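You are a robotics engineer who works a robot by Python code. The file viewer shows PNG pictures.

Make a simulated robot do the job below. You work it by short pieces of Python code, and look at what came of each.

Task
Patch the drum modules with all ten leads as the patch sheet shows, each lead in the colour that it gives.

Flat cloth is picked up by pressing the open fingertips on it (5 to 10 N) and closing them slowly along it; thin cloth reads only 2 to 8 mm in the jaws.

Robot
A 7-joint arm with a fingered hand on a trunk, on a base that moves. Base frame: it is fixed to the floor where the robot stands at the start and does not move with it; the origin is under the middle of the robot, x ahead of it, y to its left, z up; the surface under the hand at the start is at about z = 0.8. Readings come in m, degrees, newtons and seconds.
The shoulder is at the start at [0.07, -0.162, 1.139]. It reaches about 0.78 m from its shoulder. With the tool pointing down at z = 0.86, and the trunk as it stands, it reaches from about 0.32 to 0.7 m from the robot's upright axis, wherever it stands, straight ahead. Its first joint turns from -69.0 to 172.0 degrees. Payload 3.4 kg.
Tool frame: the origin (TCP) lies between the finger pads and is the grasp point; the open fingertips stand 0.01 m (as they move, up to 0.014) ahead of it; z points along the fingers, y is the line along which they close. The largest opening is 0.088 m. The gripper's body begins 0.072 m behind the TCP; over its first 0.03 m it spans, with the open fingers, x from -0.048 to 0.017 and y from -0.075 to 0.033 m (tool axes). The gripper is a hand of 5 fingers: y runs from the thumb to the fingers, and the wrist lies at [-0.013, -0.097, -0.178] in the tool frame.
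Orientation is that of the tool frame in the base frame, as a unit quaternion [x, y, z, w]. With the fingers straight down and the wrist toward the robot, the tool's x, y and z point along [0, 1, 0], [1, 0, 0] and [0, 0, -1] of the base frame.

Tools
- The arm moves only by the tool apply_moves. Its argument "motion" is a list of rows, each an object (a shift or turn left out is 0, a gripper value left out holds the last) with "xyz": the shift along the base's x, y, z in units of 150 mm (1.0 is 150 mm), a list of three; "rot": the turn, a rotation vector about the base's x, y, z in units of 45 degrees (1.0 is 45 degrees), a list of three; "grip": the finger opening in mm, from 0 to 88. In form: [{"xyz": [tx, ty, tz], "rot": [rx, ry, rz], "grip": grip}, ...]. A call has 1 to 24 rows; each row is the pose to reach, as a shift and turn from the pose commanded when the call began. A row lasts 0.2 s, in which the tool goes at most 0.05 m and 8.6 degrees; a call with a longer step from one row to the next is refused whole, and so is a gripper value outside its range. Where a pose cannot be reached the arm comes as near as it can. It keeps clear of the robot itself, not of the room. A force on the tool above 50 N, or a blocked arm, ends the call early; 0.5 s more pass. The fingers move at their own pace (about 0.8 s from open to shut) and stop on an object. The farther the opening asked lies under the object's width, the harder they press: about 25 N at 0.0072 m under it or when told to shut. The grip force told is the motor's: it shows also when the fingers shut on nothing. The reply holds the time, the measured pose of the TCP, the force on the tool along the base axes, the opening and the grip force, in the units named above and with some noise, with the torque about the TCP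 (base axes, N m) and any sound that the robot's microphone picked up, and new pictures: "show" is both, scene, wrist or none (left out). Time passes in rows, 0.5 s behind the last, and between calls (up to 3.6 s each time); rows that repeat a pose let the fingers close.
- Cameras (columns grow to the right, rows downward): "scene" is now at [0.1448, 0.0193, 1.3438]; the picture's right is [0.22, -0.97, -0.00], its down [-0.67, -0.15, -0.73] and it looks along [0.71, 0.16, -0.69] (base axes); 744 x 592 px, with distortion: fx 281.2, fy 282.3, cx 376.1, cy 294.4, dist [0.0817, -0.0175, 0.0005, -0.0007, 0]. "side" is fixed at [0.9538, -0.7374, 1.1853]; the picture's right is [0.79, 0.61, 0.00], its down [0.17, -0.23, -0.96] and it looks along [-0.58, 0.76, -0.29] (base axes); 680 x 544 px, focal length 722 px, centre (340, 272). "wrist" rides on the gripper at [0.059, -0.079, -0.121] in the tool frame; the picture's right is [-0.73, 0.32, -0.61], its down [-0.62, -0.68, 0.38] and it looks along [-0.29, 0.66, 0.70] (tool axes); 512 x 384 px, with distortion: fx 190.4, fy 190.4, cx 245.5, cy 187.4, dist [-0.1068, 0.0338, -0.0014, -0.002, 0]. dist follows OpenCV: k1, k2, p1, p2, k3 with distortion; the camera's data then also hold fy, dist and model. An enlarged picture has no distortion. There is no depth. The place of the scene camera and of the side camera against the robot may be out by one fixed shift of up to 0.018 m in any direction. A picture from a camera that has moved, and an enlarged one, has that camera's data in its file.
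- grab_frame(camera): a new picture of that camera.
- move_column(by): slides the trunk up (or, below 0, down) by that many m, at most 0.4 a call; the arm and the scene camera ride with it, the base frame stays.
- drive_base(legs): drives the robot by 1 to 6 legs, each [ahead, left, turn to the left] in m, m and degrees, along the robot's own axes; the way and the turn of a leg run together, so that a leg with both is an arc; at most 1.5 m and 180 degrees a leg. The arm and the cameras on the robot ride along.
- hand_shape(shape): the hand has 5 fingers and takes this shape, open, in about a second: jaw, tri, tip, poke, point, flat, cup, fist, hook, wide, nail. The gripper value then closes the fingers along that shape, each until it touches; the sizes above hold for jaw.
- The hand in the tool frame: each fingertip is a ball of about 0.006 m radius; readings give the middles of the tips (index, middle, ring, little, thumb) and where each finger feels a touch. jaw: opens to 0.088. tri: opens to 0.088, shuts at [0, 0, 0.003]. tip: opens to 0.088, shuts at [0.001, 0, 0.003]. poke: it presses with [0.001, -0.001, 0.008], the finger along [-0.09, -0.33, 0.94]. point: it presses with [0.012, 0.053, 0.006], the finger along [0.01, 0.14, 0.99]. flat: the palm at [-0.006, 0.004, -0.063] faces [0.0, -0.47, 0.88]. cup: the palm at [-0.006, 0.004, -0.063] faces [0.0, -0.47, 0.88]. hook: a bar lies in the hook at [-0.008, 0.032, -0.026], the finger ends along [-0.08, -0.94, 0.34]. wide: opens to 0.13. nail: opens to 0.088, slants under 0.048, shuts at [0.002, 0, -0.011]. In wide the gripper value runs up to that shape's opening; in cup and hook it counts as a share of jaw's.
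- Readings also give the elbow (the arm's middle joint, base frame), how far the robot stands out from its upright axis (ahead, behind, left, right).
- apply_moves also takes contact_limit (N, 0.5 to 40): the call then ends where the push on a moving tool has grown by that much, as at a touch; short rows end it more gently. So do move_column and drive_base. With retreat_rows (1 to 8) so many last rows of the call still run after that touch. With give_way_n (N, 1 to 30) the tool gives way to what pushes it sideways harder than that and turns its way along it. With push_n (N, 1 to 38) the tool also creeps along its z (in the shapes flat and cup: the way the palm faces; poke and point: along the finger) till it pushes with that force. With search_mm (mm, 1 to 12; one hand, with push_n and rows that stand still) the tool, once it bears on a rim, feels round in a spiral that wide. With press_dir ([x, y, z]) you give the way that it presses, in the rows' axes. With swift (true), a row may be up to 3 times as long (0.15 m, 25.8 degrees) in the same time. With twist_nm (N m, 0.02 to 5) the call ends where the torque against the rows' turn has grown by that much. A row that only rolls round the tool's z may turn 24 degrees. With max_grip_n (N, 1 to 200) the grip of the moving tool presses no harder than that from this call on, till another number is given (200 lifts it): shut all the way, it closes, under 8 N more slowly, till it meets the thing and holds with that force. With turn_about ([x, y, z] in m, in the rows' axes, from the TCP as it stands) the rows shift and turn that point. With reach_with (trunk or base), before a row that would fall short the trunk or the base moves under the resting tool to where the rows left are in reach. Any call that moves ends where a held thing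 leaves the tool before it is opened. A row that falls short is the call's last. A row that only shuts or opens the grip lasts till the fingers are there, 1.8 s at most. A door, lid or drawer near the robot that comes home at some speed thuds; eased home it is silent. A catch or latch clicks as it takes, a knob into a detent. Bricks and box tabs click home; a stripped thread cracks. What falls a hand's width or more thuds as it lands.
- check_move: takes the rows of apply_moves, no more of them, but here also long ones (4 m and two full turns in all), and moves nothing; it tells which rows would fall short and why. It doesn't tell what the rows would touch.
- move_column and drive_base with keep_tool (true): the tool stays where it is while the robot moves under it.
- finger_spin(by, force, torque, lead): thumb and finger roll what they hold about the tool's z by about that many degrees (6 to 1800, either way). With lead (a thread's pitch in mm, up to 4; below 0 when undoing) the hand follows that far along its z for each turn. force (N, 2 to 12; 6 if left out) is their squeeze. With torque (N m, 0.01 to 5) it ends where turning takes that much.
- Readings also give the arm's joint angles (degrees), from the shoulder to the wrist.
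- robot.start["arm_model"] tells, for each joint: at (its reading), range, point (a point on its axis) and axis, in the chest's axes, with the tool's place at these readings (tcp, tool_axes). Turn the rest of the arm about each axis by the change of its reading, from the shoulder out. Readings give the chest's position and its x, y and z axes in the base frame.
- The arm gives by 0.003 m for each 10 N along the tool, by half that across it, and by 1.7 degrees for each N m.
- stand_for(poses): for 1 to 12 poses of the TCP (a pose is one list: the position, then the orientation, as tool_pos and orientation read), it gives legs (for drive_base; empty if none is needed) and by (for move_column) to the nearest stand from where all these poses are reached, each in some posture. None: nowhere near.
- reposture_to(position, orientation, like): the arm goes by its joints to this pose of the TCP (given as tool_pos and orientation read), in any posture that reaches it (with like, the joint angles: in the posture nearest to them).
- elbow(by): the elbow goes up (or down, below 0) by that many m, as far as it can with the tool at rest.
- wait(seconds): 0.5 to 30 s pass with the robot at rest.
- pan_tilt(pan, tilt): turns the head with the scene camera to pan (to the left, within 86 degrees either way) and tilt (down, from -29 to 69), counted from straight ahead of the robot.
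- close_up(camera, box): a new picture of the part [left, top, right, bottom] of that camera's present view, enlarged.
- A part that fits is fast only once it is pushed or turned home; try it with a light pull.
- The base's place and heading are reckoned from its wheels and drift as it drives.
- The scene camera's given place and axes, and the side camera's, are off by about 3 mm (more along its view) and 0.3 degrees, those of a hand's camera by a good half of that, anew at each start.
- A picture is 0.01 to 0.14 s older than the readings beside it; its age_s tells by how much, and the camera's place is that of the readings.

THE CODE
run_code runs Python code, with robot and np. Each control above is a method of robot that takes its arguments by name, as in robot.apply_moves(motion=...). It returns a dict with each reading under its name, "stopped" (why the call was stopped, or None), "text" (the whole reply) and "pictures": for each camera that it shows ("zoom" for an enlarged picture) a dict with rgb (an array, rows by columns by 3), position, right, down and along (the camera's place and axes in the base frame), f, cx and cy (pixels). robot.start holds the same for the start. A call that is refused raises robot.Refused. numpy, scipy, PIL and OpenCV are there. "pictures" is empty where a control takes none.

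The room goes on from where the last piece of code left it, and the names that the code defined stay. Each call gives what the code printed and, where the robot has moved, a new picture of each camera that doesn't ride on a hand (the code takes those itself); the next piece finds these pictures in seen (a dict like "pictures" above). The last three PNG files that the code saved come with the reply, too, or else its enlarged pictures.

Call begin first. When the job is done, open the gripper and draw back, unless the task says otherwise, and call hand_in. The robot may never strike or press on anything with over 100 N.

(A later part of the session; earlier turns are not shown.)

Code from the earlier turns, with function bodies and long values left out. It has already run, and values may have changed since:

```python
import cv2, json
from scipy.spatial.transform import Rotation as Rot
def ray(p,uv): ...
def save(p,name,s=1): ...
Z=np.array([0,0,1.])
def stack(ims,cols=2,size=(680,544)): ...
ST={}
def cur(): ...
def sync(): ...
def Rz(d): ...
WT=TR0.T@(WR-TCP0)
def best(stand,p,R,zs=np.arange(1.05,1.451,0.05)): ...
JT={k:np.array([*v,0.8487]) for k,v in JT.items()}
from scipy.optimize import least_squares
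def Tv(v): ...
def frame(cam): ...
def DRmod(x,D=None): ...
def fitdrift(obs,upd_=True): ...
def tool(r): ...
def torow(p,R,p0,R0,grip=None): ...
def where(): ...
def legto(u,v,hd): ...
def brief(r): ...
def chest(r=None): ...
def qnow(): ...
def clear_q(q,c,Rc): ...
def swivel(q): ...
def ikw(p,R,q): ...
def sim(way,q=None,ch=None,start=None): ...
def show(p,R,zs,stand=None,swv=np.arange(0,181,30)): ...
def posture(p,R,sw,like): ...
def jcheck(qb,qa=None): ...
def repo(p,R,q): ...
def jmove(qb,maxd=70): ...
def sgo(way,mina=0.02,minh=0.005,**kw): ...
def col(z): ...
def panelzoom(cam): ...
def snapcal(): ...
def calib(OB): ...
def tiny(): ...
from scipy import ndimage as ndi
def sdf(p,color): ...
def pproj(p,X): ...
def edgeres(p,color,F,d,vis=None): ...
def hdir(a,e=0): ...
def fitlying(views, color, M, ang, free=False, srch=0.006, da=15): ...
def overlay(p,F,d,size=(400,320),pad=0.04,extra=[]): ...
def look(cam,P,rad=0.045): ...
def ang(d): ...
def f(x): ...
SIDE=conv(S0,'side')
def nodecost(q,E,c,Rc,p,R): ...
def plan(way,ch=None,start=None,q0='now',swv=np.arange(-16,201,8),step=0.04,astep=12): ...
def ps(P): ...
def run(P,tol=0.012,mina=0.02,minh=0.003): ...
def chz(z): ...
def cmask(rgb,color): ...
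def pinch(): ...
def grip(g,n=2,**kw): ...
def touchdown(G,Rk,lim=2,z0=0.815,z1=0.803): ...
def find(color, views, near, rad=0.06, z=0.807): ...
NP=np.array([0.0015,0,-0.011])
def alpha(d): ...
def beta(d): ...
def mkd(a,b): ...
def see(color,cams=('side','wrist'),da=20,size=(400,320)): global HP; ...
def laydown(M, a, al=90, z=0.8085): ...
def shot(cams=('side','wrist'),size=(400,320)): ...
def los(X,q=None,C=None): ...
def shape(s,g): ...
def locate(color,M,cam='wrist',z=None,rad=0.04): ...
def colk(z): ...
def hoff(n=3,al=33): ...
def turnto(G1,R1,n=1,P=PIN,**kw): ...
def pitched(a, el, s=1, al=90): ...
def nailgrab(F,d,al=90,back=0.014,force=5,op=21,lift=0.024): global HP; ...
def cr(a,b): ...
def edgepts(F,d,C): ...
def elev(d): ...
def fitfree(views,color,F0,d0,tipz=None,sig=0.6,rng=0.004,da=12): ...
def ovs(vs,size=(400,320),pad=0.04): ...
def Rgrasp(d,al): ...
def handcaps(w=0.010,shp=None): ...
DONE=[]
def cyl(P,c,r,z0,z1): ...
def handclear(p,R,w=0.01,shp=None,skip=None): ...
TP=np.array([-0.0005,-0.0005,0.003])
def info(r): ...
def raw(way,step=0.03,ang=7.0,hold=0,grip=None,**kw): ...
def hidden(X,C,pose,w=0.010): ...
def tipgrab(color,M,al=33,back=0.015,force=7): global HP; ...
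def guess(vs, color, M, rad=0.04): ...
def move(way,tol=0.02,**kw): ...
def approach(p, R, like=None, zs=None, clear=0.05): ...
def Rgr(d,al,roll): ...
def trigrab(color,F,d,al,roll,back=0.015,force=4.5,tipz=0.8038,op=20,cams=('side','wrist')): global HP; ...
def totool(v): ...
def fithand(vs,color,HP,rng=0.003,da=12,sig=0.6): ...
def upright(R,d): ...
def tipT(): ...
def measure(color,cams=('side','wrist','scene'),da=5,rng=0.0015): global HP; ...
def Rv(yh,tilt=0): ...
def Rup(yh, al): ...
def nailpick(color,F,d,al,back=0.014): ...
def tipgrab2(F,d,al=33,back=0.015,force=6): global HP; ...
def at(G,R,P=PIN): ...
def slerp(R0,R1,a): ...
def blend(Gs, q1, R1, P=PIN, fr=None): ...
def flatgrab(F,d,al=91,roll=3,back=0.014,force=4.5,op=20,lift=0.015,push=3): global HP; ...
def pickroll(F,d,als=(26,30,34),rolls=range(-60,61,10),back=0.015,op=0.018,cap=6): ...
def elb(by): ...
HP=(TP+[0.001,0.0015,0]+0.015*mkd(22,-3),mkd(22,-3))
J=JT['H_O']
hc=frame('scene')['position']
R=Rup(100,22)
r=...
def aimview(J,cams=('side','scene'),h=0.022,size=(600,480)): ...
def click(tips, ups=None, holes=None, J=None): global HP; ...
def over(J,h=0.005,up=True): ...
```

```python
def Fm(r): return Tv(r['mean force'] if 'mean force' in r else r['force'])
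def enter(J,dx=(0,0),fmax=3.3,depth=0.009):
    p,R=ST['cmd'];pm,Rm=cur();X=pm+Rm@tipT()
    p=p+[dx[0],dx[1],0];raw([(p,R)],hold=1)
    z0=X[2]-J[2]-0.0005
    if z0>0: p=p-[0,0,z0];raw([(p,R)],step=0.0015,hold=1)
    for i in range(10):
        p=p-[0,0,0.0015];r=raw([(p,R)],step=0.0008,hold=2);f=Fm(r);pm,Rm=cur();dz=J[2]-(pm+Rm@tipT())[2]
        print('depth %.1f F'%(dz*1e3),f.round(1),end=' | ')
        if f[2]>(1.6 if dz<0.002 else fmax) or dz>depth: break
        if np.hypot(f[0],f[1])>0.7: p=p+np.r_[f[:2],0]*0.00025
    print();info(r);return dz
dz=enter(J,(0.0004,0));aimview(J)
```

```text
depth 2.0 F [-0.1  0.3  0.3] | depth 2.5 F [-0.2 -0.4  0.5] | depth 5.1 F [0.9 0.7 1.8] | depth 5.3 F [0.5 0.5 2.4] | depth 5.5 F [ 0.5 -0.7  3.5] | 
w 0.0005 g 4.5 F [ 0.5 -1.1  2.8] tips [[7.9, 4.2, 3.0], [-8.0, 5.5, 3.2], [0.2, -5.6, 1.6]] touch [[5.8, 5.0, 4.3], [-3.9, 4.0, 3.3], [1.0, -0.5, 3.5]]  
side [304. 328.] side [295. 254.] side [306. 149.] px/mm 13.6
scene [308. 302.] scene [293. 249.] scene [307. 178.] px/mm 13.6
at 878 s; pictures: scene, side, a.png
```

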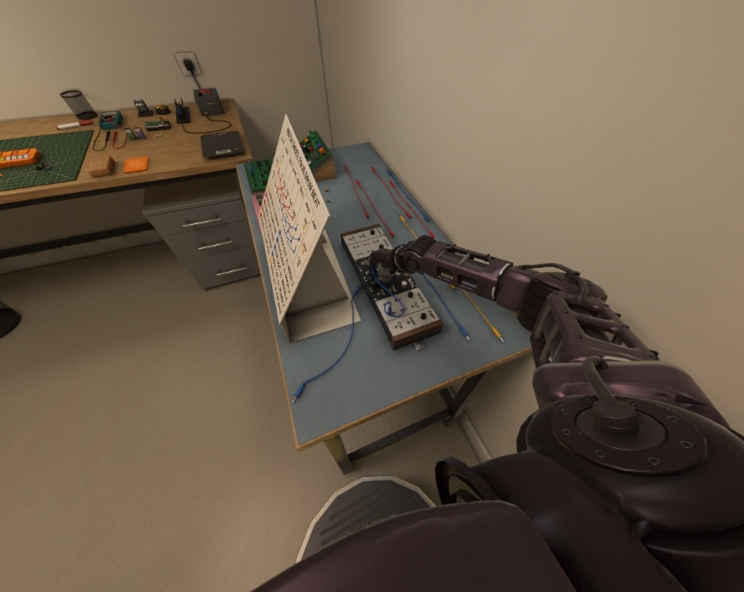

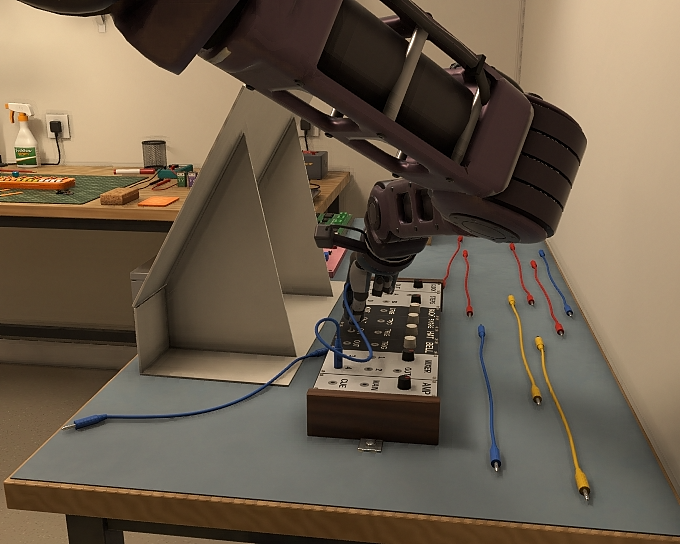

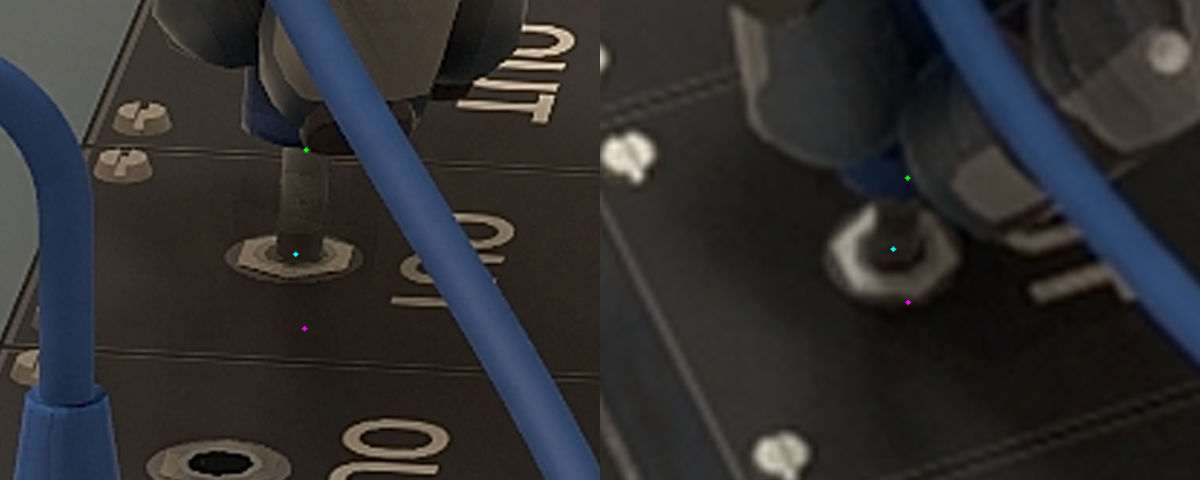

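```python
p,R=ST['cmd'];p=p+[-0.0007,-0.0018,0];r=raw([(p,R)],hold=2);print(Fm(r).round(1));info(r)
for i in range(3):
    p=p-[0,0,0.0015];r=raw([(p,R)],step=0.0008,hold=2);f=Fm(r);pm,Rm=cur();print('depth %.1f F'%((J[2]-(pm+Rm@tipT())[2])*1e3),f.round(1),end=' ');info(r)
    if f[2]>4.5: break
    if np.hypot(f[0],f[1])>0.7: p=p+np.r_[f[:2],0]*0.0005
aimview(J,('side','scene','wrist'),size=(450,360))
```

```text
[ 0.2 -0.4  2.1]
w 0.0009 g 4.9 F [ 0.4 -0.4  2.3] tips [[7.9, 4.2, 3.0], [-7.7, 4.1, 2.0], [0.0, -5.1, 1.3]] touch [[5.9, 5.7, 5.6], [-4.8, 4.7, 1.8], [1.3, -0.3, 2.7]]  
depth 7.8 F [ 0.6 -0.4  2.4] w 0.0009 g 4.0 F [-0.6 -0.7  3.2] tips [[7.9, 4.2, 3.0], [-7.7, 4.1, 2.0], [0.6, -3.5, 1.2]] touch [[4.0, 4.6, 8.0], [-3.6, 5.6, 2.2], [1.4, 0.3, 1.6]]  
depth 9.7 F [ 0.5 -0.7  4. ] w 0.0009 g 4.1 F [ 0.4 -0.7  3.4] tips [[7.9, 4.2, 3.0], [-8.3, 3.1, 1.7], [0.6, -3.5, 1.2]] touch [[4.5, 5.9, 8.1], [-2.9, 5.1, 2.1], [1.1, 0.3, 1.6]]  
depth 10.9 F [ 0.2 -1.1  3.3] w 0.0009 g 4.5 F [ 0.2 -0.5  2.7] tips [[7.9, 4.2, 3.0], [-8.3, 3.1, 1.7], [0.6, -3.5, 1.2]] touch [[4.7, 5.9, 7.0], [-4.2, 4.2, 1.6], [1.0, 1.0, 2.7]]  
side [219. 275.] side [230. 162.] side [220. 141.] px/mm 10.2
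scene [227. 252.] scene [223. 160.] scene [227. 160.] px/mm 10.2
wrist [174. 226.] wrist [241. 167.] wrist [237. 167.] px/mm 10.2
at 881 s; pictures: scene, side, a.png
```

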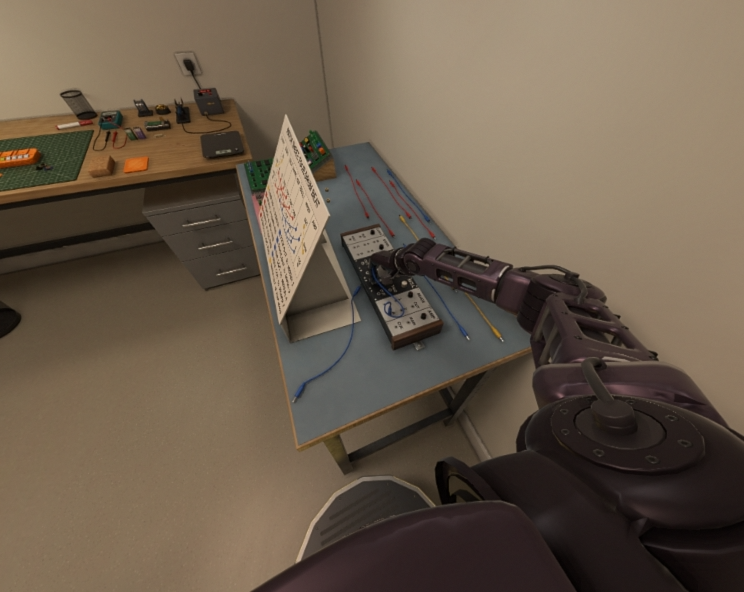

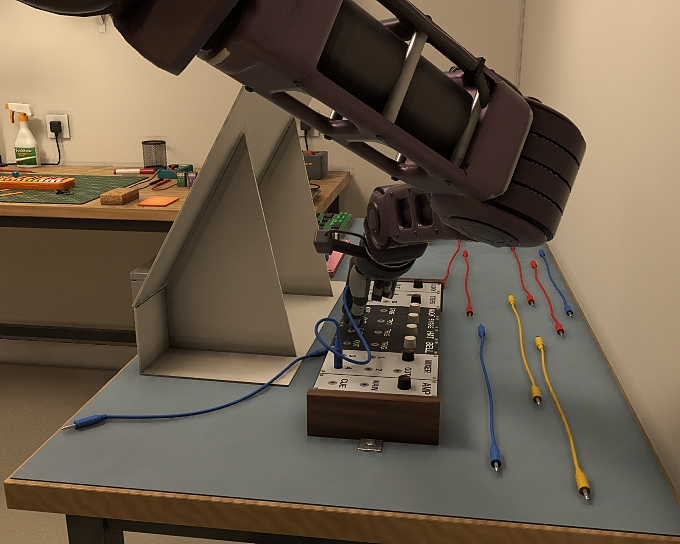

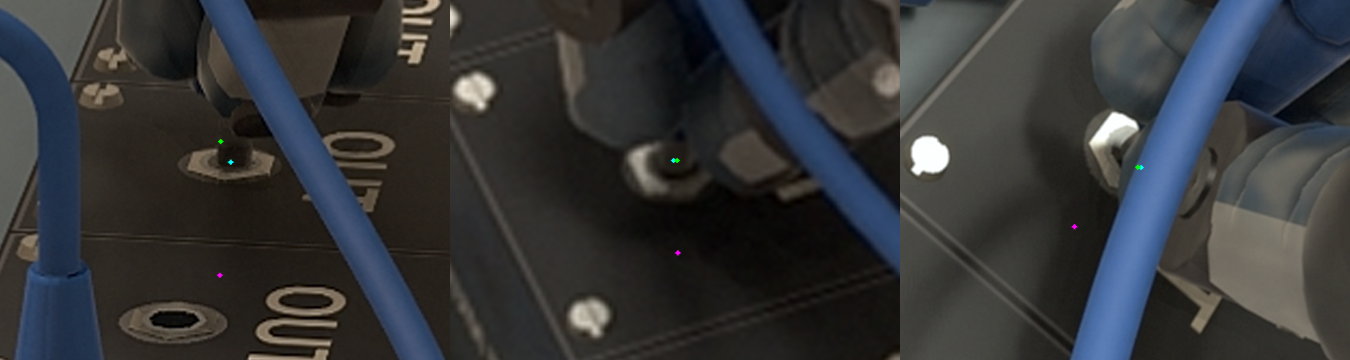

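```python
r=grip(5,3);info(r)
r=grip(9,3);info(r)
r=grip(14,3);info(r)
sync();p,R=cur();r=raw([(p+[0,0.001,0.012],R)],step=0.003,hold=2);info(r)
vs=[look(c,J+[0,0,0.02],0.035) for c in('side','scene','wrist')]
save(stack([overlay(v,J+[0,0,0.008],-Z,(450,360),0.035,extra=[J]) for v in vs],3,(450,360)),'a.png')
```

```text
w 0.0060 g 0.1 F [ 0.3  0.7 -0.9] tips [[6.5, 9.2, 3.9], [-6.9, 10.9, 3.6], [0.0, -9.5, 1.9]] touch [[5.3, 7.0, 2.7], [-1.3, 6.5, 3.9], None]  
w 0.0100 g 0.0 F [-0.9  0.4 -0.5] tips [[7.4, 10.6, 3.9], [-7.1, 9.5, 2.8], [0.2, -11.0, 2.3]] touch [None, None, None]  
w 0.0149 g 0.1 F [ 0.6 -0.2  0.5] tips [[7.5, 12.9, 3.4], [-6.8, 12.7, 2.8], [0.6, -14.6, 2.0]] touch [None, None, None]  
w 0.0149 g 0.0 F [ 0.1 -0.5 -0.4] tips [[7.5, 12.9, 3.4], [-6.8, 12.7, 2.8], [0.6, -14.6, 2.0]] touch [None, None, None]
at 886 s; pictures: scene, side, a.png
```

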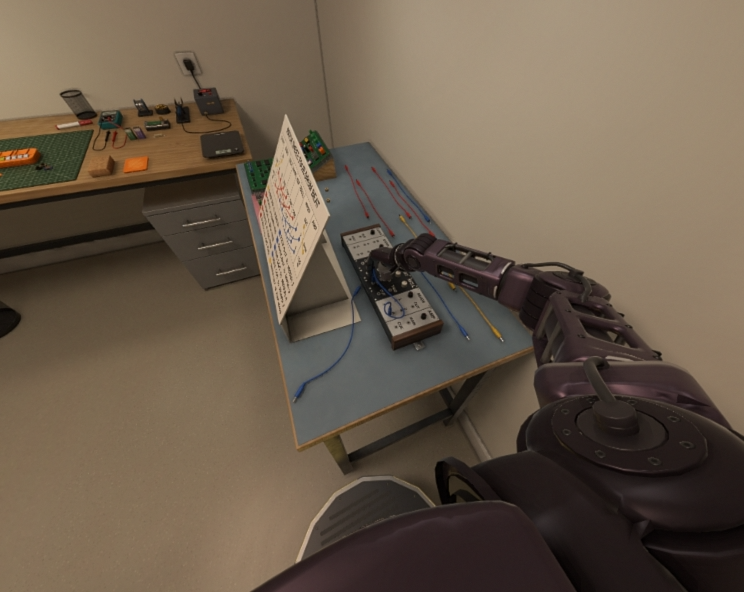

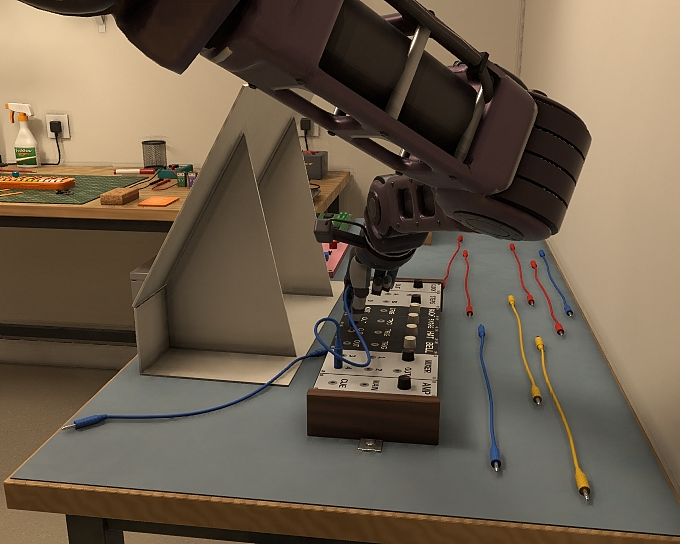

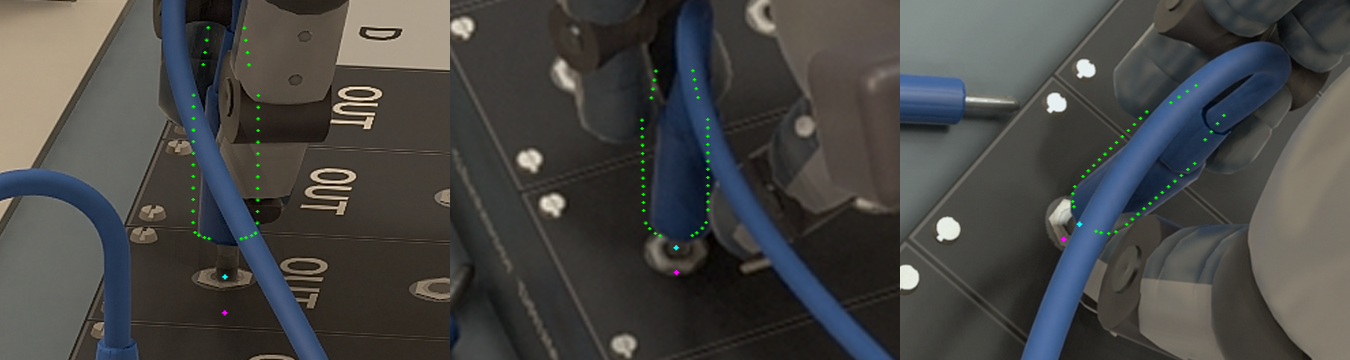

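```python
SP=np.array([0.0012,0.0005,0.003])
def seat(J,gap=0.007,yh=None,al=6,force=5,fmax=17):
    p,R=ST['cmd'];yh=ang(R[:,1]) if yh is None else yh;R=Rup(yh,al)
    G=J+[0,0,gap+0.024+0.0075]
    r=raw([(G-R@SP,R)],step=0.003,ang=2.5,hold=2,grip=14);info(r)
    r=grip(0,8,max_grip_n=force);info(r);p,R=ST['cmd'];snap=False
    for i in range(16):
        p=p-[0,0,0.0018];r=raw([(p,R)],step=0.0009,hold=2);f=Fm(r);pm,Rm=cur()
        print('h %.1f F'%((pm+Rm@SP-J)[2]*1e3),f.round(1),r.get('heard') or '',end=' | ')
        if r.get('heard'): snap=True
        if snap and f[2]>6 or f[2]>fmax or (pm+Rm@SP-J)[2]<0.017: break
        if np.hypot(f[0],f[1])>0.8: p=p+np.r_[f[:2],0]*0.00025
    print();info(r);return snap
snap=seat(J)
vs=[look(c,J+[0,0,0.02],0.035) for c in('side','scene','wrist')]
save(stack([overlay(v,J,-Z,(450,360),0.035,extra=[J]) for v in vs],3,(450,360)),'a.png')
```

```text
w 0.0149 g 0.0 F [-1.   0.1  0.6] tips [[7.5, 12.9, 3.4], [-6.8, 12.7, 2.8], [0.6, -14.6, 2.0]] touch [None, None, None]  
w 0.0000 g 5.2 F [1.5 0.7 1.3] tips [[7.2, 1.1, 2.9], [-6.4, 6.1, 3.7], [1.5, -6.1, 2.5]] touch [[3.8, 2.2, 3.7], [-4.5, 4.3, 10.3], [1.1, -0.9, 3.7]]  
h 38.4 F [1.1 1.1 3.9]  | h 38.2 F [0.9 0.3 5. ]  | h 37.0 F [1.5 0.5 8.1]  | h 36.5 F [0.3 0.1 9.7]  | h 37.1 F [ 0.2 -0.2 11.3]  | h 34.9 F [-0.1  0.5 12.6]  | h 32.7 F [ 0.3 -0.5 14.2]  | h 32.7 F [-0.2 -2.  15.7]  | h 32.4 F [-0.1 -0.3 17.4]  | 
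w 0.0000 g 5.2 F [-0.3 -1.4 17.1] tips [[7.0, 0.0, 2.8], [-8.0, 4.6, 2.4], [1.5, -6.1, 2.5]] touch [[3.5, 2.7, 4.1], [-4.2, 3.4, 8.3], [1.4, -2.1, 2.4]]
at 900 s; pictures: scene, side, a.png
```

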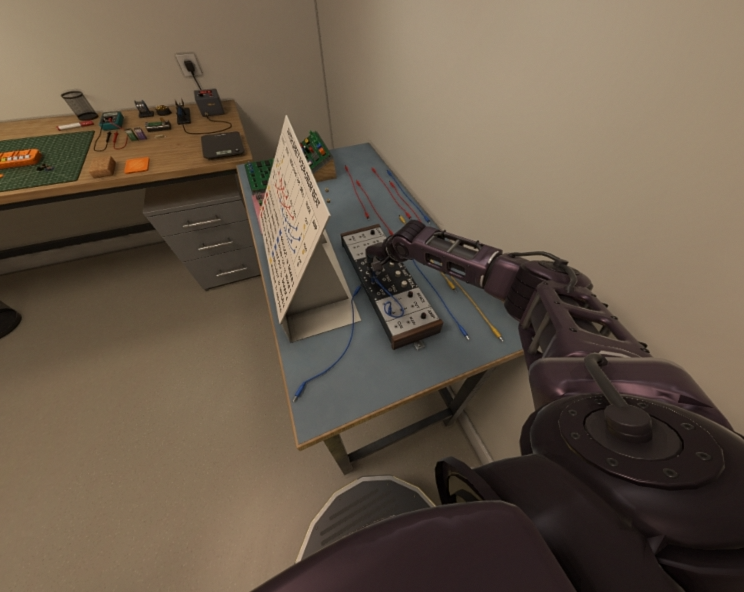

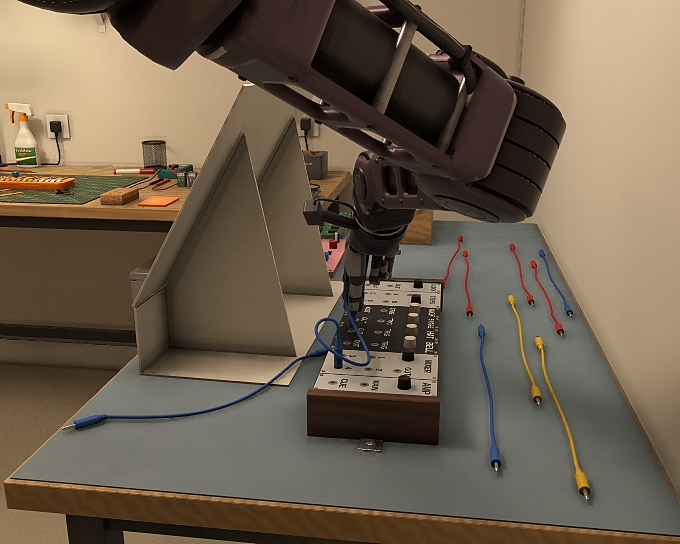

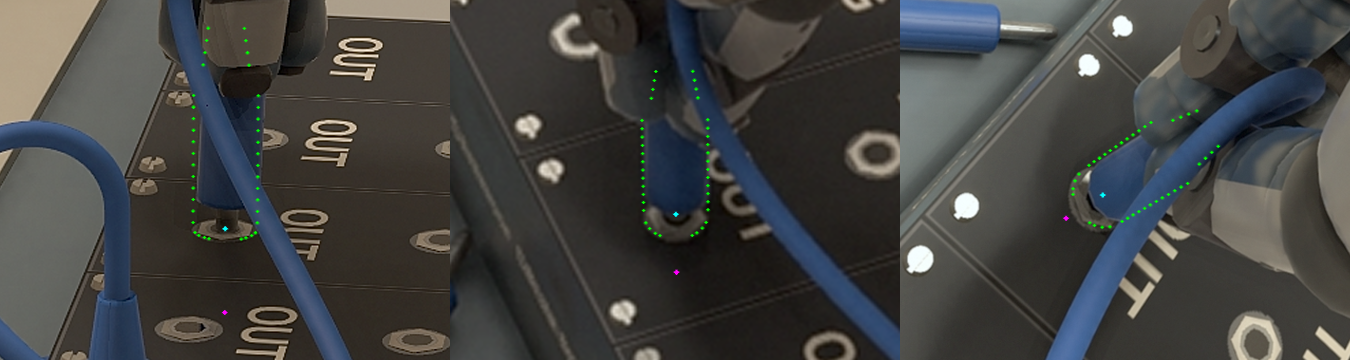

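```python
p,R=ST['cmd']
def step_(dp,n=2):
    p,R=ST['cmd'];r=raw([(p+np.array(dp)/1e3,R)],step=0.0009,hold=n);pm,Rm=cur()
    print('SP',((pm+Rm@SP-J)*1e3).round(1),'F',Fm(r).round(1),r.get('heard') or '');return r
for dp in ([-0.8,0,0],[-0.8,0,0],[0,0,-1.5],[0,0,-1.5],[0,0,-1.5],[0,0,-1.5]):
    r=step_(dp)
    if r.get('heard') or Fm(r)[2]>23: break
info(r)
vs=[look(c,J+[0,0,0.02],0.035) for c in('side','scene','wrist')]
save(stack([overlay(v,J,-Z,(450,360),0.035,extra=[J]) for v in vs],3,(450,360)),'a.png')
```

```text
SP [ 0.6 -0.3 32.2] F [ 1.2 -0.1 17.5] 
SP [ 0.  -1.3 29. ] F [ 1.1 -0.7 13.2] snap
w 0.0000 g 5.0 F [ 0.8 -1.2 12. ] tips [[7.0, 0.0, 2.8], [-8.0, 4.6, 2.4], [1.5, -6.1, 2.5]] touch [[4.3, 2.2, 4.0], [-5.0, 2.8, 7.9], [1.0, -2.6, 2.5]]
at 901 s; pictures: scene, side, a.png
```

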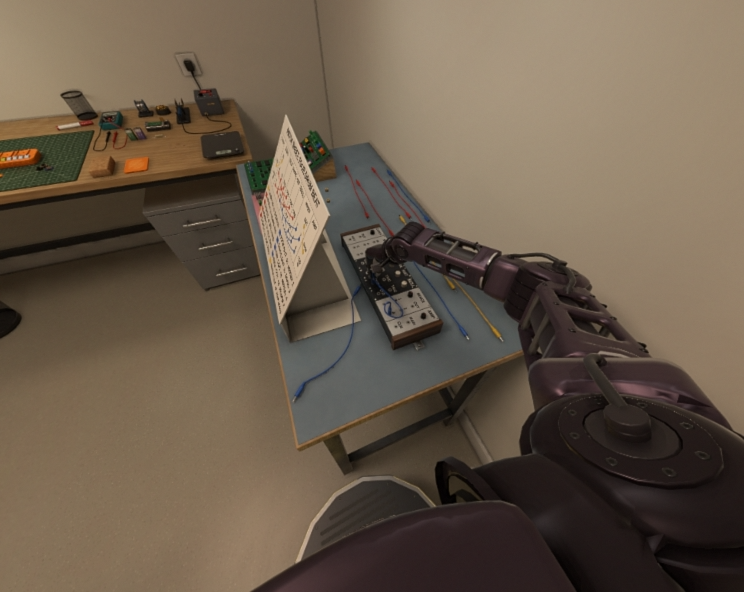

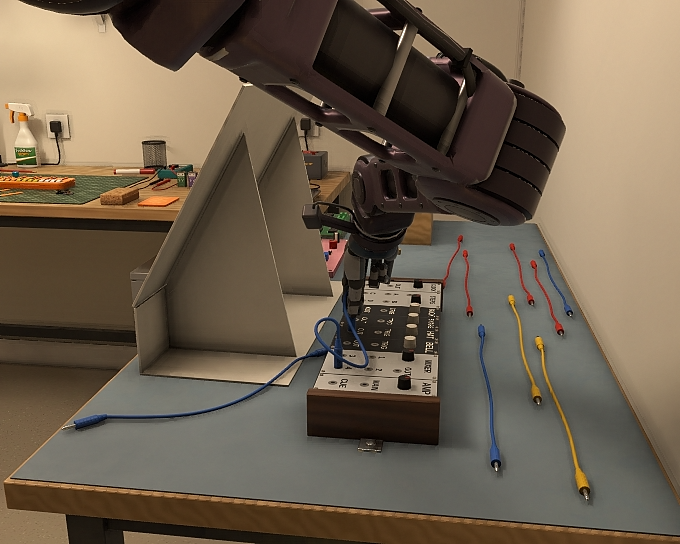

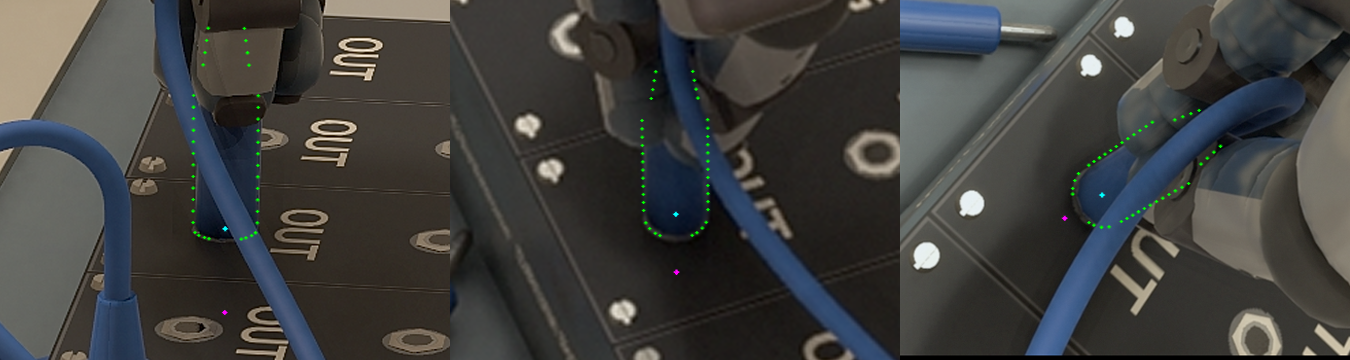

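```python
def leave(k):
    sync();p,R=cur();raw([(p+[0,0,0.001],R)],hold=1);r=grip(15,4);info(r)
    p,R=ST['cmd'];r=raw([(p+[0,0,0.03],R)],step=0.005,hold=1,contact_limit=5);info(r)
    if k not in DONE: DONE.append(k)
leave('H_O')
p,R=ST['cmd'];r=sgo([(p+[0.02,0,0.03],R),(p+[0.08,0,0.07],R)],step=0.01)
C=np.array([0.36,-0.32,0.89]);save(stack([look('side',C,0.11),look('scene',C,0.12)],2,(600,480)),'a.png')
```

```text
w 0.0172 g 0.2 F [ 0.2 -0.4  0.2] tips [[6.7, 14.0, 3.7], [-8.1, 14.2, 3.4], [-0.6, -14.1, 2.6]] touch [None, None, None]  
w 0.0172 g 0.1 F [ 0.  -0.7  0.9] tips [[6.7, 14.0, 3.7], [-8.1, 14.2, 3.4], [-0.6, -14.1, 2.6]] touch [None, None, None]  
t=910 tcp [ 0.4483 -0.2583  0.9755] F [0.2 0.2 0. ] w 0.0172 g 0.0 elb [ 0.543 -0.602  1.165] q [54, 58, -56, 77, 73, -52, 8]
at 910 s; pictures: scene, side, a.png
```

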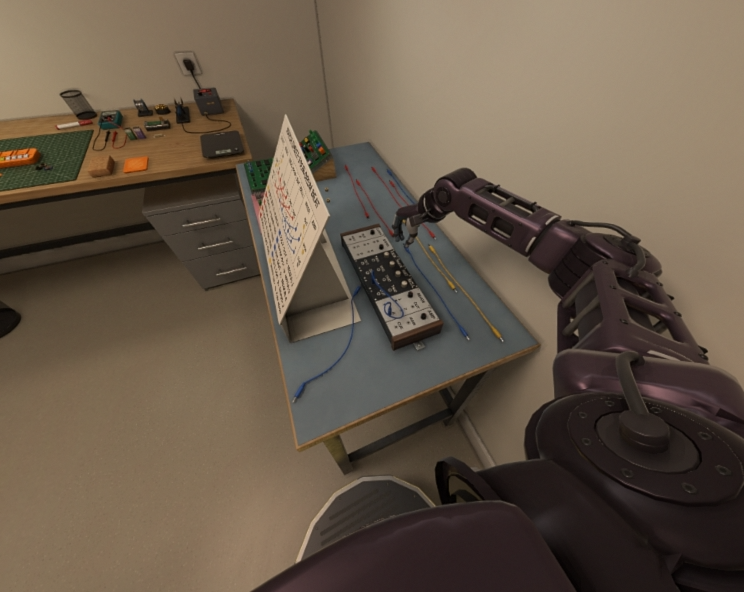

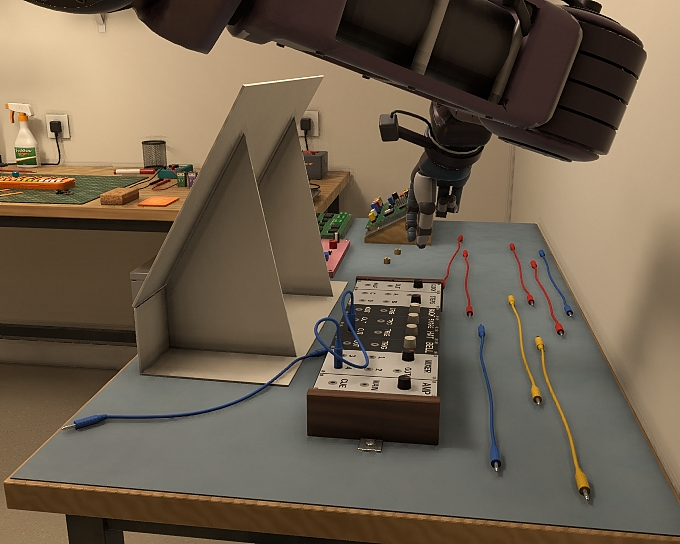

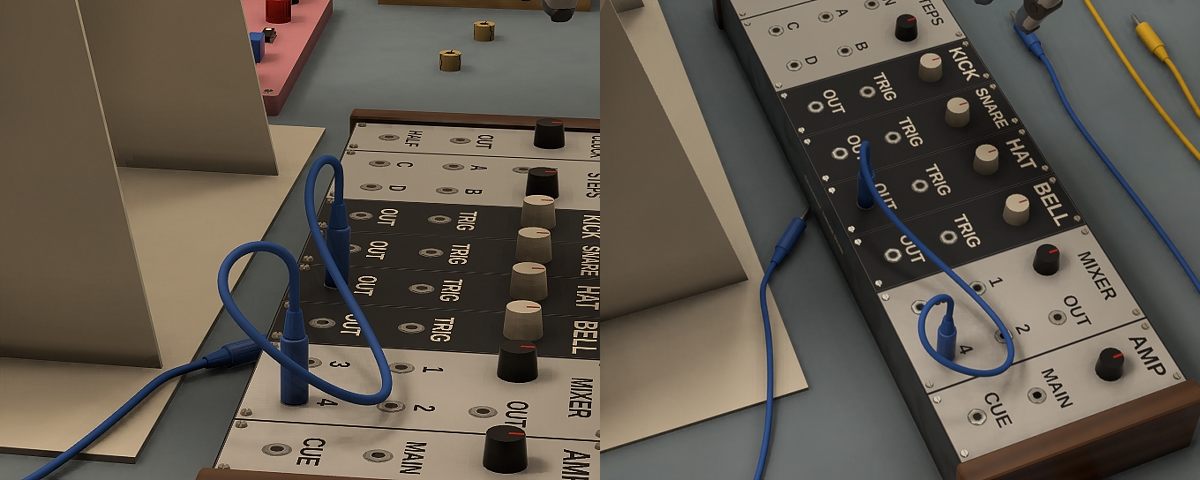

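```python
vS=look('side',C,0.11);vH=look('scene',C,0.12)
def cablept(color,v1,px,v2,size=(600,480),zr=(0.80,1.1)):
    H,W=v1['rgb'].shape[:2];uv=np.array(px,float)*[W/size[0],H/size[1]];d=ray(v1,uv);o=v1['position']
    t=(np.linspace(*zr,1200)-o[2])/d[2];X=o+t[:,None]*d;q=pproj(v2,X)
    s=ndi.map_coordinates(sdf(v2,color),[q[:,1],q[:,0]],order=1,cval=50)<0;lab,n=ndi.label(s)
    return [(X[lab==i].mean(0).round(4),int((lab==i).sum())) for i in range(1,n+1)]
for px in [(285,215),(320,248),(360,285),(395,318),(411,350),(380,373),(340,360)]: print(px,cablept('b',vH,px,vS,zr=(0.84,0.95)))
tiny()
```

```text
(285, 215) [(array([ 0.3678, -0.2792,  0.8615]), 469)]
(320, 248) [(array([ 0.376 , -0.3095,  0.8636]), 515)]
(360, 285) [(array([ 0.3891, -0.3345,  0.8544]), 312), (array([ 0.3832, -0.3458,  0.8714]), 21), (array([ 0.381 , -0.3499,  0.8775]), 81), (array([ 0.3793, -0.3531,  0.8823]), 20), (array([ 0.3785, -0.3545,  0.8845]), 18), (array([ 0.3764, -0.3586,  0.8906]), 104)]
(395, 318) [(array([ 0.3959, -0.3641,  0.8589]), 134), (array([ 0.3798, -0.3913,  0.9025]), 54)]
(411, 350) [(array([ 0.3953, -0.3851,  0.858 ]), 41), (array([ 0.3722, -0.422 ,  0.9211]), 85)]
(380, 373) [(array([ 0.3693, -0.4007,  0.8734]), 220), (array([ 0.3531, -0.429 ,  0.9227]), 37)]
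(340, 360) [(array([ 0.3611, -0.3717,  0.8494]), 11), (array([ 0.3533, -0.3873,  0.8754]), 87), (array([ 0.3478, -0.3981,  0.8935]), 221)]
at 910 s; pictures: t.png
```

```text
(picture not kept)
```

```python
shape('nail',24)
G=np.array([0.380,-0.336,0.862]);Rk=Rv(30)
print(handclear(G-Rk@NP,Rk,0.024,'nail'));show(G-Rk@NP,Rk,[1.26,1.36],swv=np.arange(60,141,20))
col(1.34)
move([at([0.42,-0.32,1.0],Rv(65),NP),at([0.39,-0.336,0.95],Rk,NP)])
sgo([at(G+[0.002,0,0.04],Rk,NP)],step=0.01,hold=1)
save(stack([overlay(look(c,G,0.05),G,-Z,(450,360),0.05,extra=[G+[0,0,0.012]]) for c in('side','wrist','scene')],3,(450,360)),'a.png')
```

```text
[(7.7, 'case', [2, 16, -10]), (9.7, 'M4', [2, -30, -12]), (22.6, 'knob', [4, 42, -25])]
 z 1.26 sw 120 [  82.   38. -127.   92.   48.  -73.  139.] cl 0.039 self 0.156 m 7
 z 1.26 sw 120 [  82.   38. -127.   92. -132.   73.  -41.] cl 0.039 self 0.156 m 7
 z 1.36 sw 100 [  53.   34. -100.   70.   31.  -71.  127.] cl 0.039 self 0.131 m 9
 z 1.36 sw 100 [  53.   34. -100.   70. -149.   71.  -53.] cl 0.039 self 0.131 m 9
 z 1.36 sw 120 [  65.   30. -123.   70.   42.  -64.  138.] cl 0.039 self 0.135 m 16
 z 1.36 sw 120 [  65.   30. -123.   70. -138.   64.  -42.] cl 0.039 self 0.135 m 16
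t=918 tcp [ 0.3908 -0.3381  0.9388] F [-0.4  0.3  0.6] w 0.0248 g 0.1 elb [ 0.473 -0.524  1.28 ] q [79, 40, -121, 91, 46, -76, 134] 
t=920 tcp [ 0.3845 -0.3371  0.8921] F [ 0.  -0.4 -0.3] w 0.0248 g 0.1 elb [ 0.454 -0.519  1.25 ] q [73, 36, -122, 83, 44, -71, 136]
at 920 s; pictures: scene, side, a.png
```

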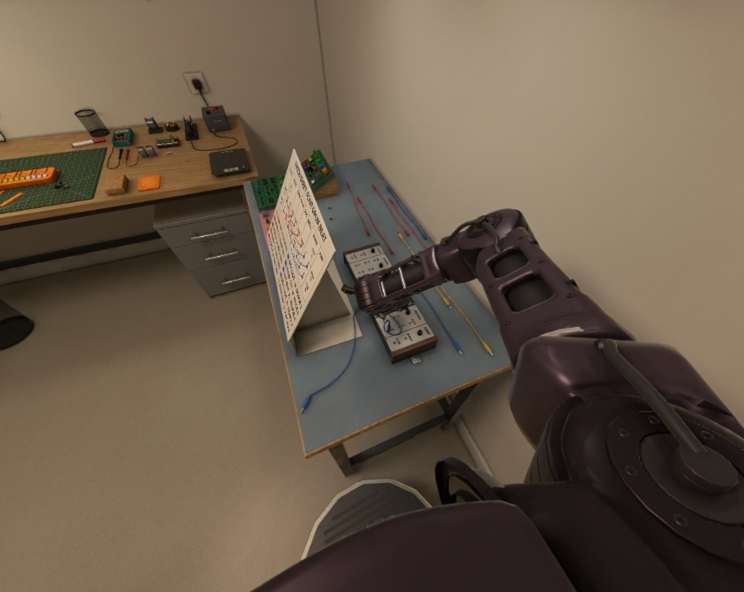

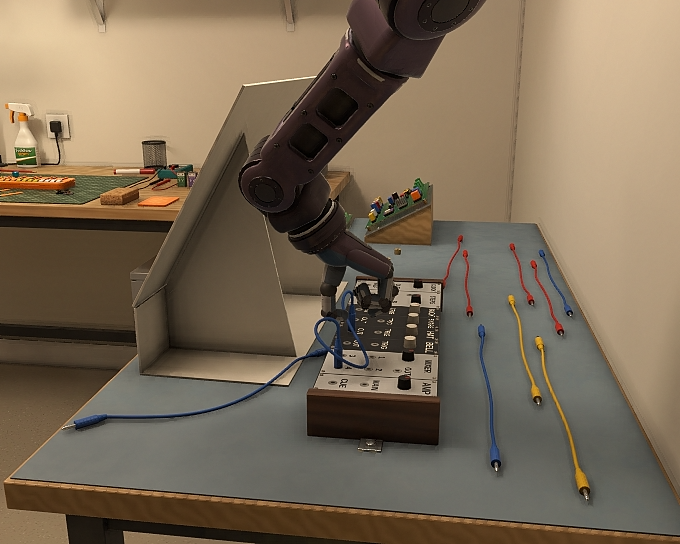

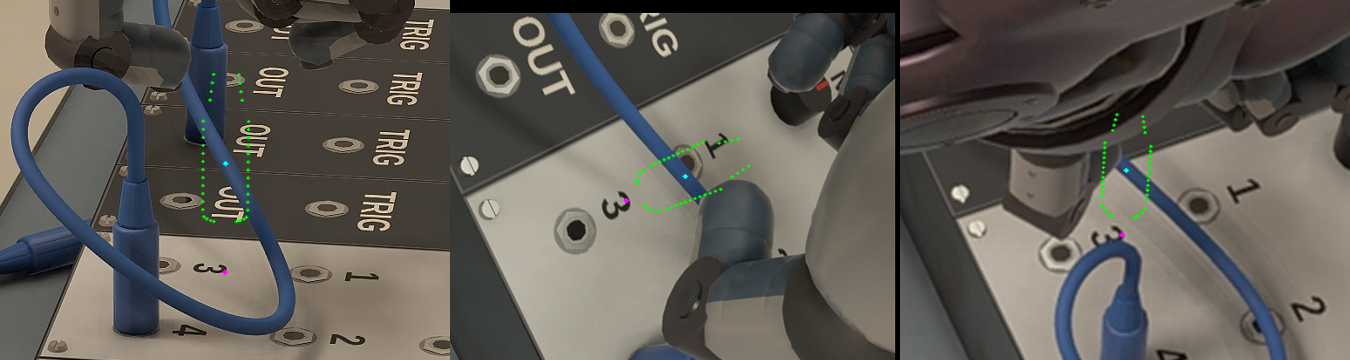

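```python
r=raw([at(G,Rk,NP)],step=0.004,contact_limit=2);info(r)
r=grip(0,8,max_grip_n=3);info(r)
Rx=lambda R,a:R@Rot.from_rotvec([np.radians(a),0,0]).as_matrix()
R2=Rx(Rk,40);print('wrist offset',R2@WT,Rx(Rk,-40)@WT)
way=[at(G+[0,0,0.035],Rk,NP),at([0.385,-0.335,0.94],Rx(Rk,20),NP),at([0.385,-0.325,0.975],Rz(10)@R2,NP)]
print(sim(way))
r=sgo(way,step=0.01,ang=4,contact_limit=3);info(r)
save(stack([look('side',C+[0,0,0.04],0.12),look('scene',C+[0,0,0.04],0.13)],2,(600,480)),'a.png')
```

```text
w 0.0248 g 0.1 F [-0.  -0.2  0.2] tips [[2.1, 17.6, -10.7], [2.3, -18.0, -10.8]] touch [None, None]  
w 0.0000 g 3.0 F [-0.4  0.5 -0.5] tips [[3.7, 3.8, -10.3], [1.4, -6.1, -11.3]] touch [None, None]  
wrist offset [0.041  0.0091 0.1986] [-0.157  -0.1052  0.0739]
{'q': array([  78.,   45., -107.,   66.,   96.,  -64.,   73.]), 'arm': 0.056, 'hand': 0.057, 'marg': 10, 'err': 0.0, 'jump': 10, 'sw': 108}
t=931 tcp [ 0.3815 -0.3307  0.9663] F [ 0.1  1.  -1.6] w 0.0000 g 2.9 elb [ 0.49  -0.542  1.281] q [77, 45, -106, 67, 95, -64, 74] 
w 0.0000 g 2.9 F [ 0.1  1.  -1.6] tips [[3.1, 2.0, -9.7], [1.4, -6.1, -11.3]] touch [None, None]
at 931 s; pictures: scene, side, a.png
```

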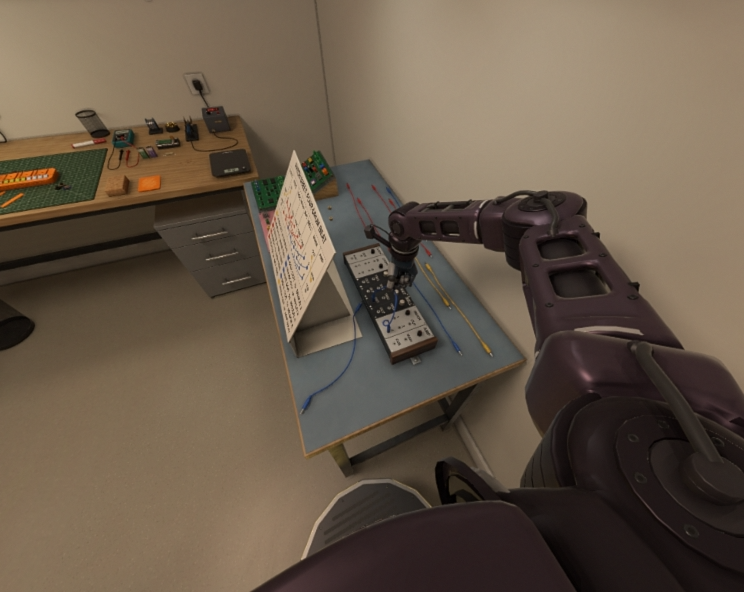

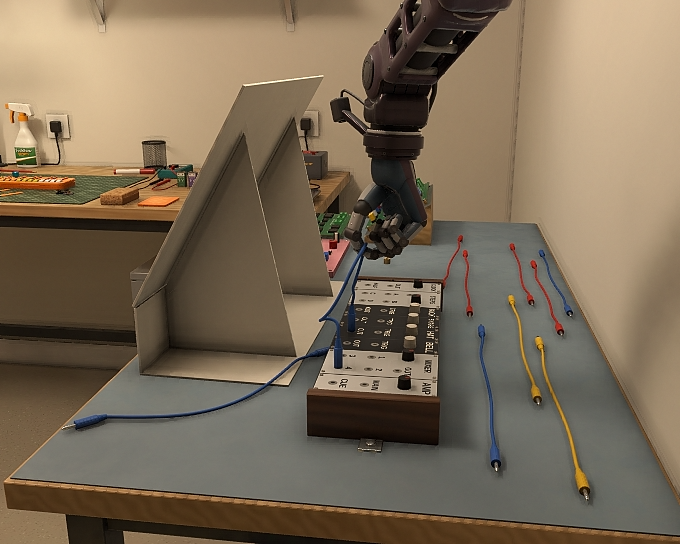

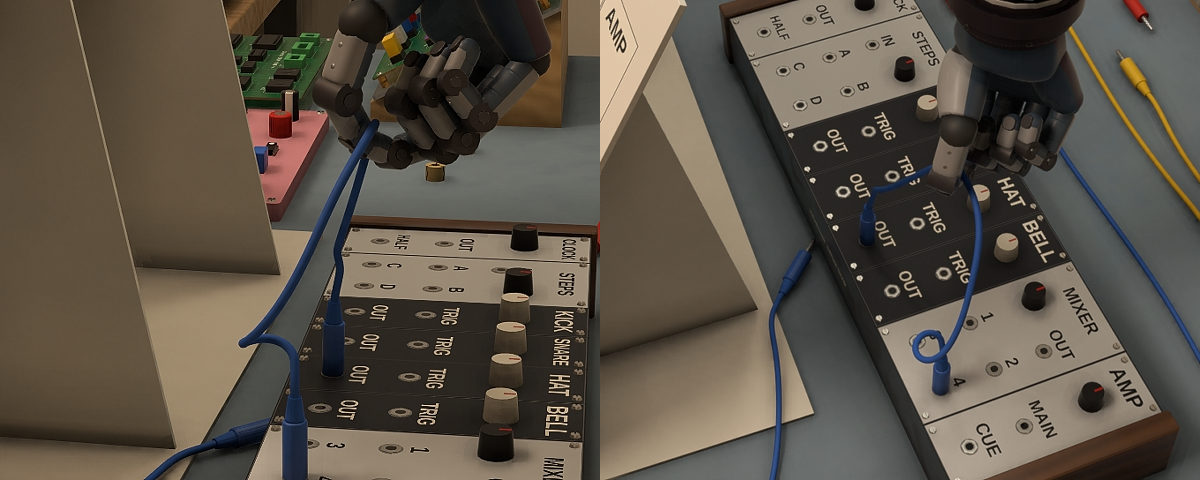

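```python
R3=Rx(Rv(35),52)
way=[at([0.33,-0.32,0.965],R3,NP),at([0.285,-0.318,0.925],R3,NP),at([0.272,-0.318,0.87],R3,NP)]
print(sim(way),handclear(*way[-1],0.03,'nail'))
r=sgo(way,step=0.01,ang=4,contact_limit=4);info(r)
r=grip(34,5)
i0=look('side',C+[-0.04,0,0],0.12)
p,R=ST['cmd'];r=sgo([(p-R[:,2]*0.035,R),(p-R[:,2]*0.05+[0.02,0,0.04],R),(p+[0.15,0,0.13],R)],step=0.012);info(r)
save(stack([i0,look('side',C+[-0.04,0,0],0.12),look('scene',C+[-0.03,0,0],0.13)],3,(450,360)),'a.png')
```

```text
{'q': array([ 60.,  15., -98.,  21., 110., -65.,  57.]), 'arm': 0.058, 'hand': 0.006, 'marg': 12, 'err': 0.0, 'jump': 17, 'sw': 102} [(1.2, 'sheet', [62, -86, -128]), (29.7, 'case', [-26, 22, -46]), (31.7, 'H_O', [-12, 5, -78])]
t=938 tcp [ 0.2664 -0.3244  0.8637] F [ 0.  -0.9  0.3] w 0.0000 g 2.8 elb [ 0.355 -0.513  1.186] q [60, 17, -98, 24, 108, -65, 59] 
w 0.0000 g 2.8 F [ 0.  -0.9  0.3] tips [[3.8, 1.8, -9.3], [1.4, -6.1, -11.3]] touch [None, None]  
Traceback (most recent call last):
  File "code140", line 7, in <module>
    p,R=ST['cmd'];r=sgo([(p-R[:,2]*0.035,R),(p-R[:,2]*0.05+[0.02,0,0.04],R),(p+[0.15,0,0.13],R)],step=0.012);info(r)
                    ~~~^^^^^^^^^^^^^^^^^^^^^^^^^^^^^^^^^^^^^^^^^^^^^^^^^^^^^^^^^^^^^^^^^^^^^^^^^^^^^^^^^^^^^
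  File "code24", line 5, in sgo
    raise RuntimeError('unsafe path %s'%s)
RuntimeError: unsafe path {'q': array([ 75.,  43., -99.,  46., 109., -76.,  56.]), 'arm': 0.065, 'hand': 0.018, 'marg': 5, 'err': 0.0033, 'jump': 8, 'sw': 105}
at 940 s; pictures: scene, side, 1241_zoom.png
```

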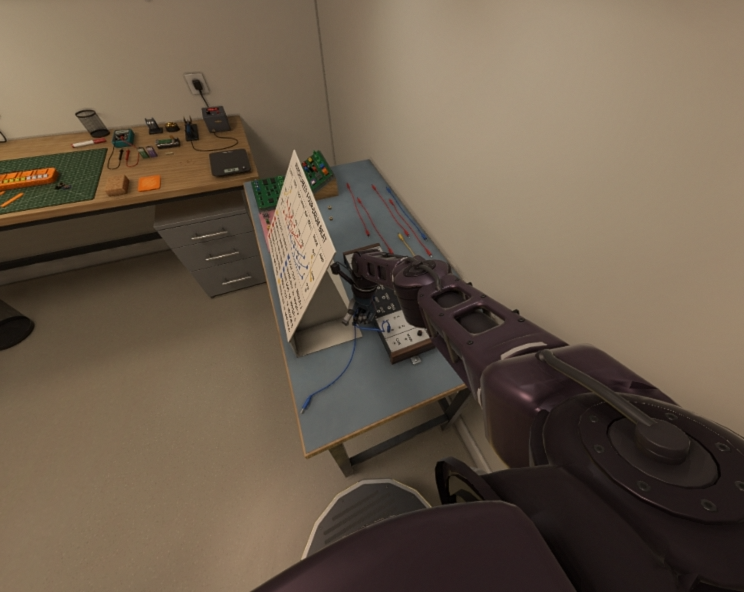

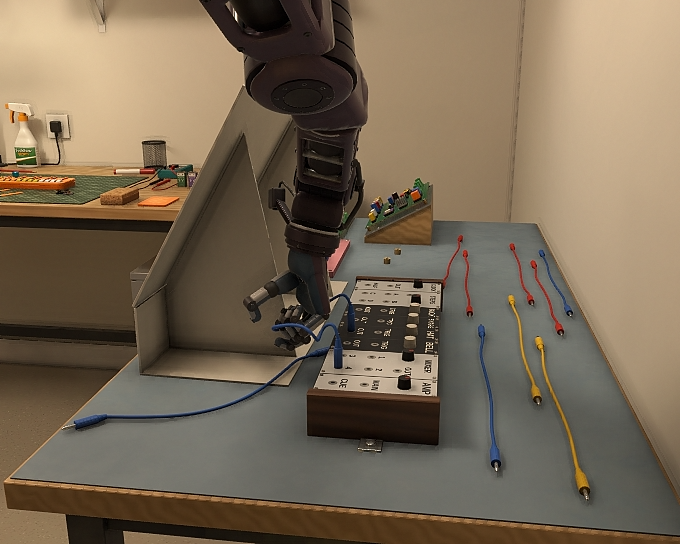

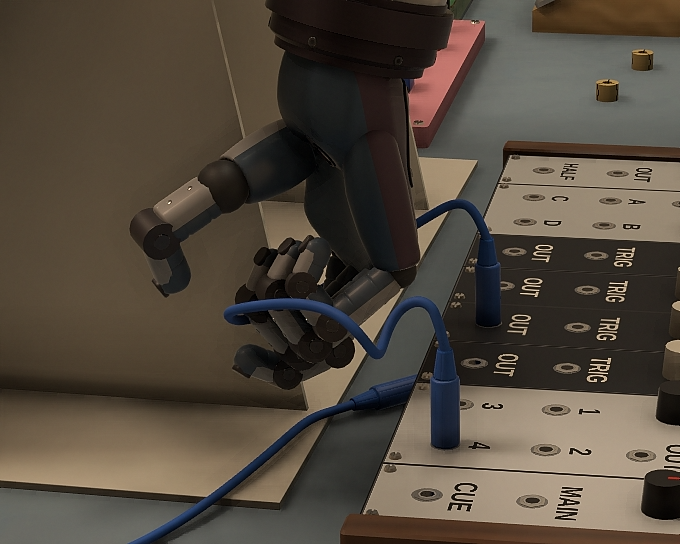

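```python
p,R=ST['cmd'];p1=p+[0.022,0,0.022];p2=p+[0.05,0,0.06]
for w in((p1,R),(p2,Rx(R,-10))): print(handclear(*w,0.034,'nail'))
r=sgo([(p1,R),(p2,Rx(R,-10))],step=0.008,ang=3,contact_limit=4);info(r)
r=sgo([(p2+[0.06,-0.01,0.05],Rz(25)@Rx(R,-25))],step=0.012,ang=4);info(r)
save(stack([look('side',C+[-0.04,0,0],0.12),look('scene',C+[-0.03,0,0],0.13)],2,(600,480)),'a.png')
```

```text
[(21.1, 'case', [4, 45, -25]), (26.2, 'sheet', [62, -86, -128]), (30.2, 'H_O', [7, 28, -63])]
[(37.4, 'H_O', [4, 45, -25]), (44.4, 'sheet', [62, -86, -128]), (54.4, 'M4', [-26, 21, -27])]
t=944 tcp [ 0.3153 -0.3226  0.9241] F [ 0.1  0.9 -0.2] w 0.0358 g 0.0 elb [ 0.449 -0.517  1.256] q [74, 36, -109, 61, 98, -60, 82] 
w 0.0358 g 0.0 F [ 0.1  0.9 -0.2] tips [[1.3, 23.1, -11.6], [0.7, -24.4, -11.0]] touch [None, None]  
t=946 tcp [ 0.3768 -0.3325  0.9724] F [-1.6  2.4 -5.7] w 0.0341 g 0.0 elb [ 0.503 -0.54   1.305] q [86, 47, -116, 83, 80, -57, 74] 
w 0.0341 g 0.0 F [-1.6  2.4 -5.7] tips [[2.4, 23.7, -9.8], [0.9, -23.7, -11.3]] touch [None, None]
at 946 s; pictures: scene, side, a.png
```

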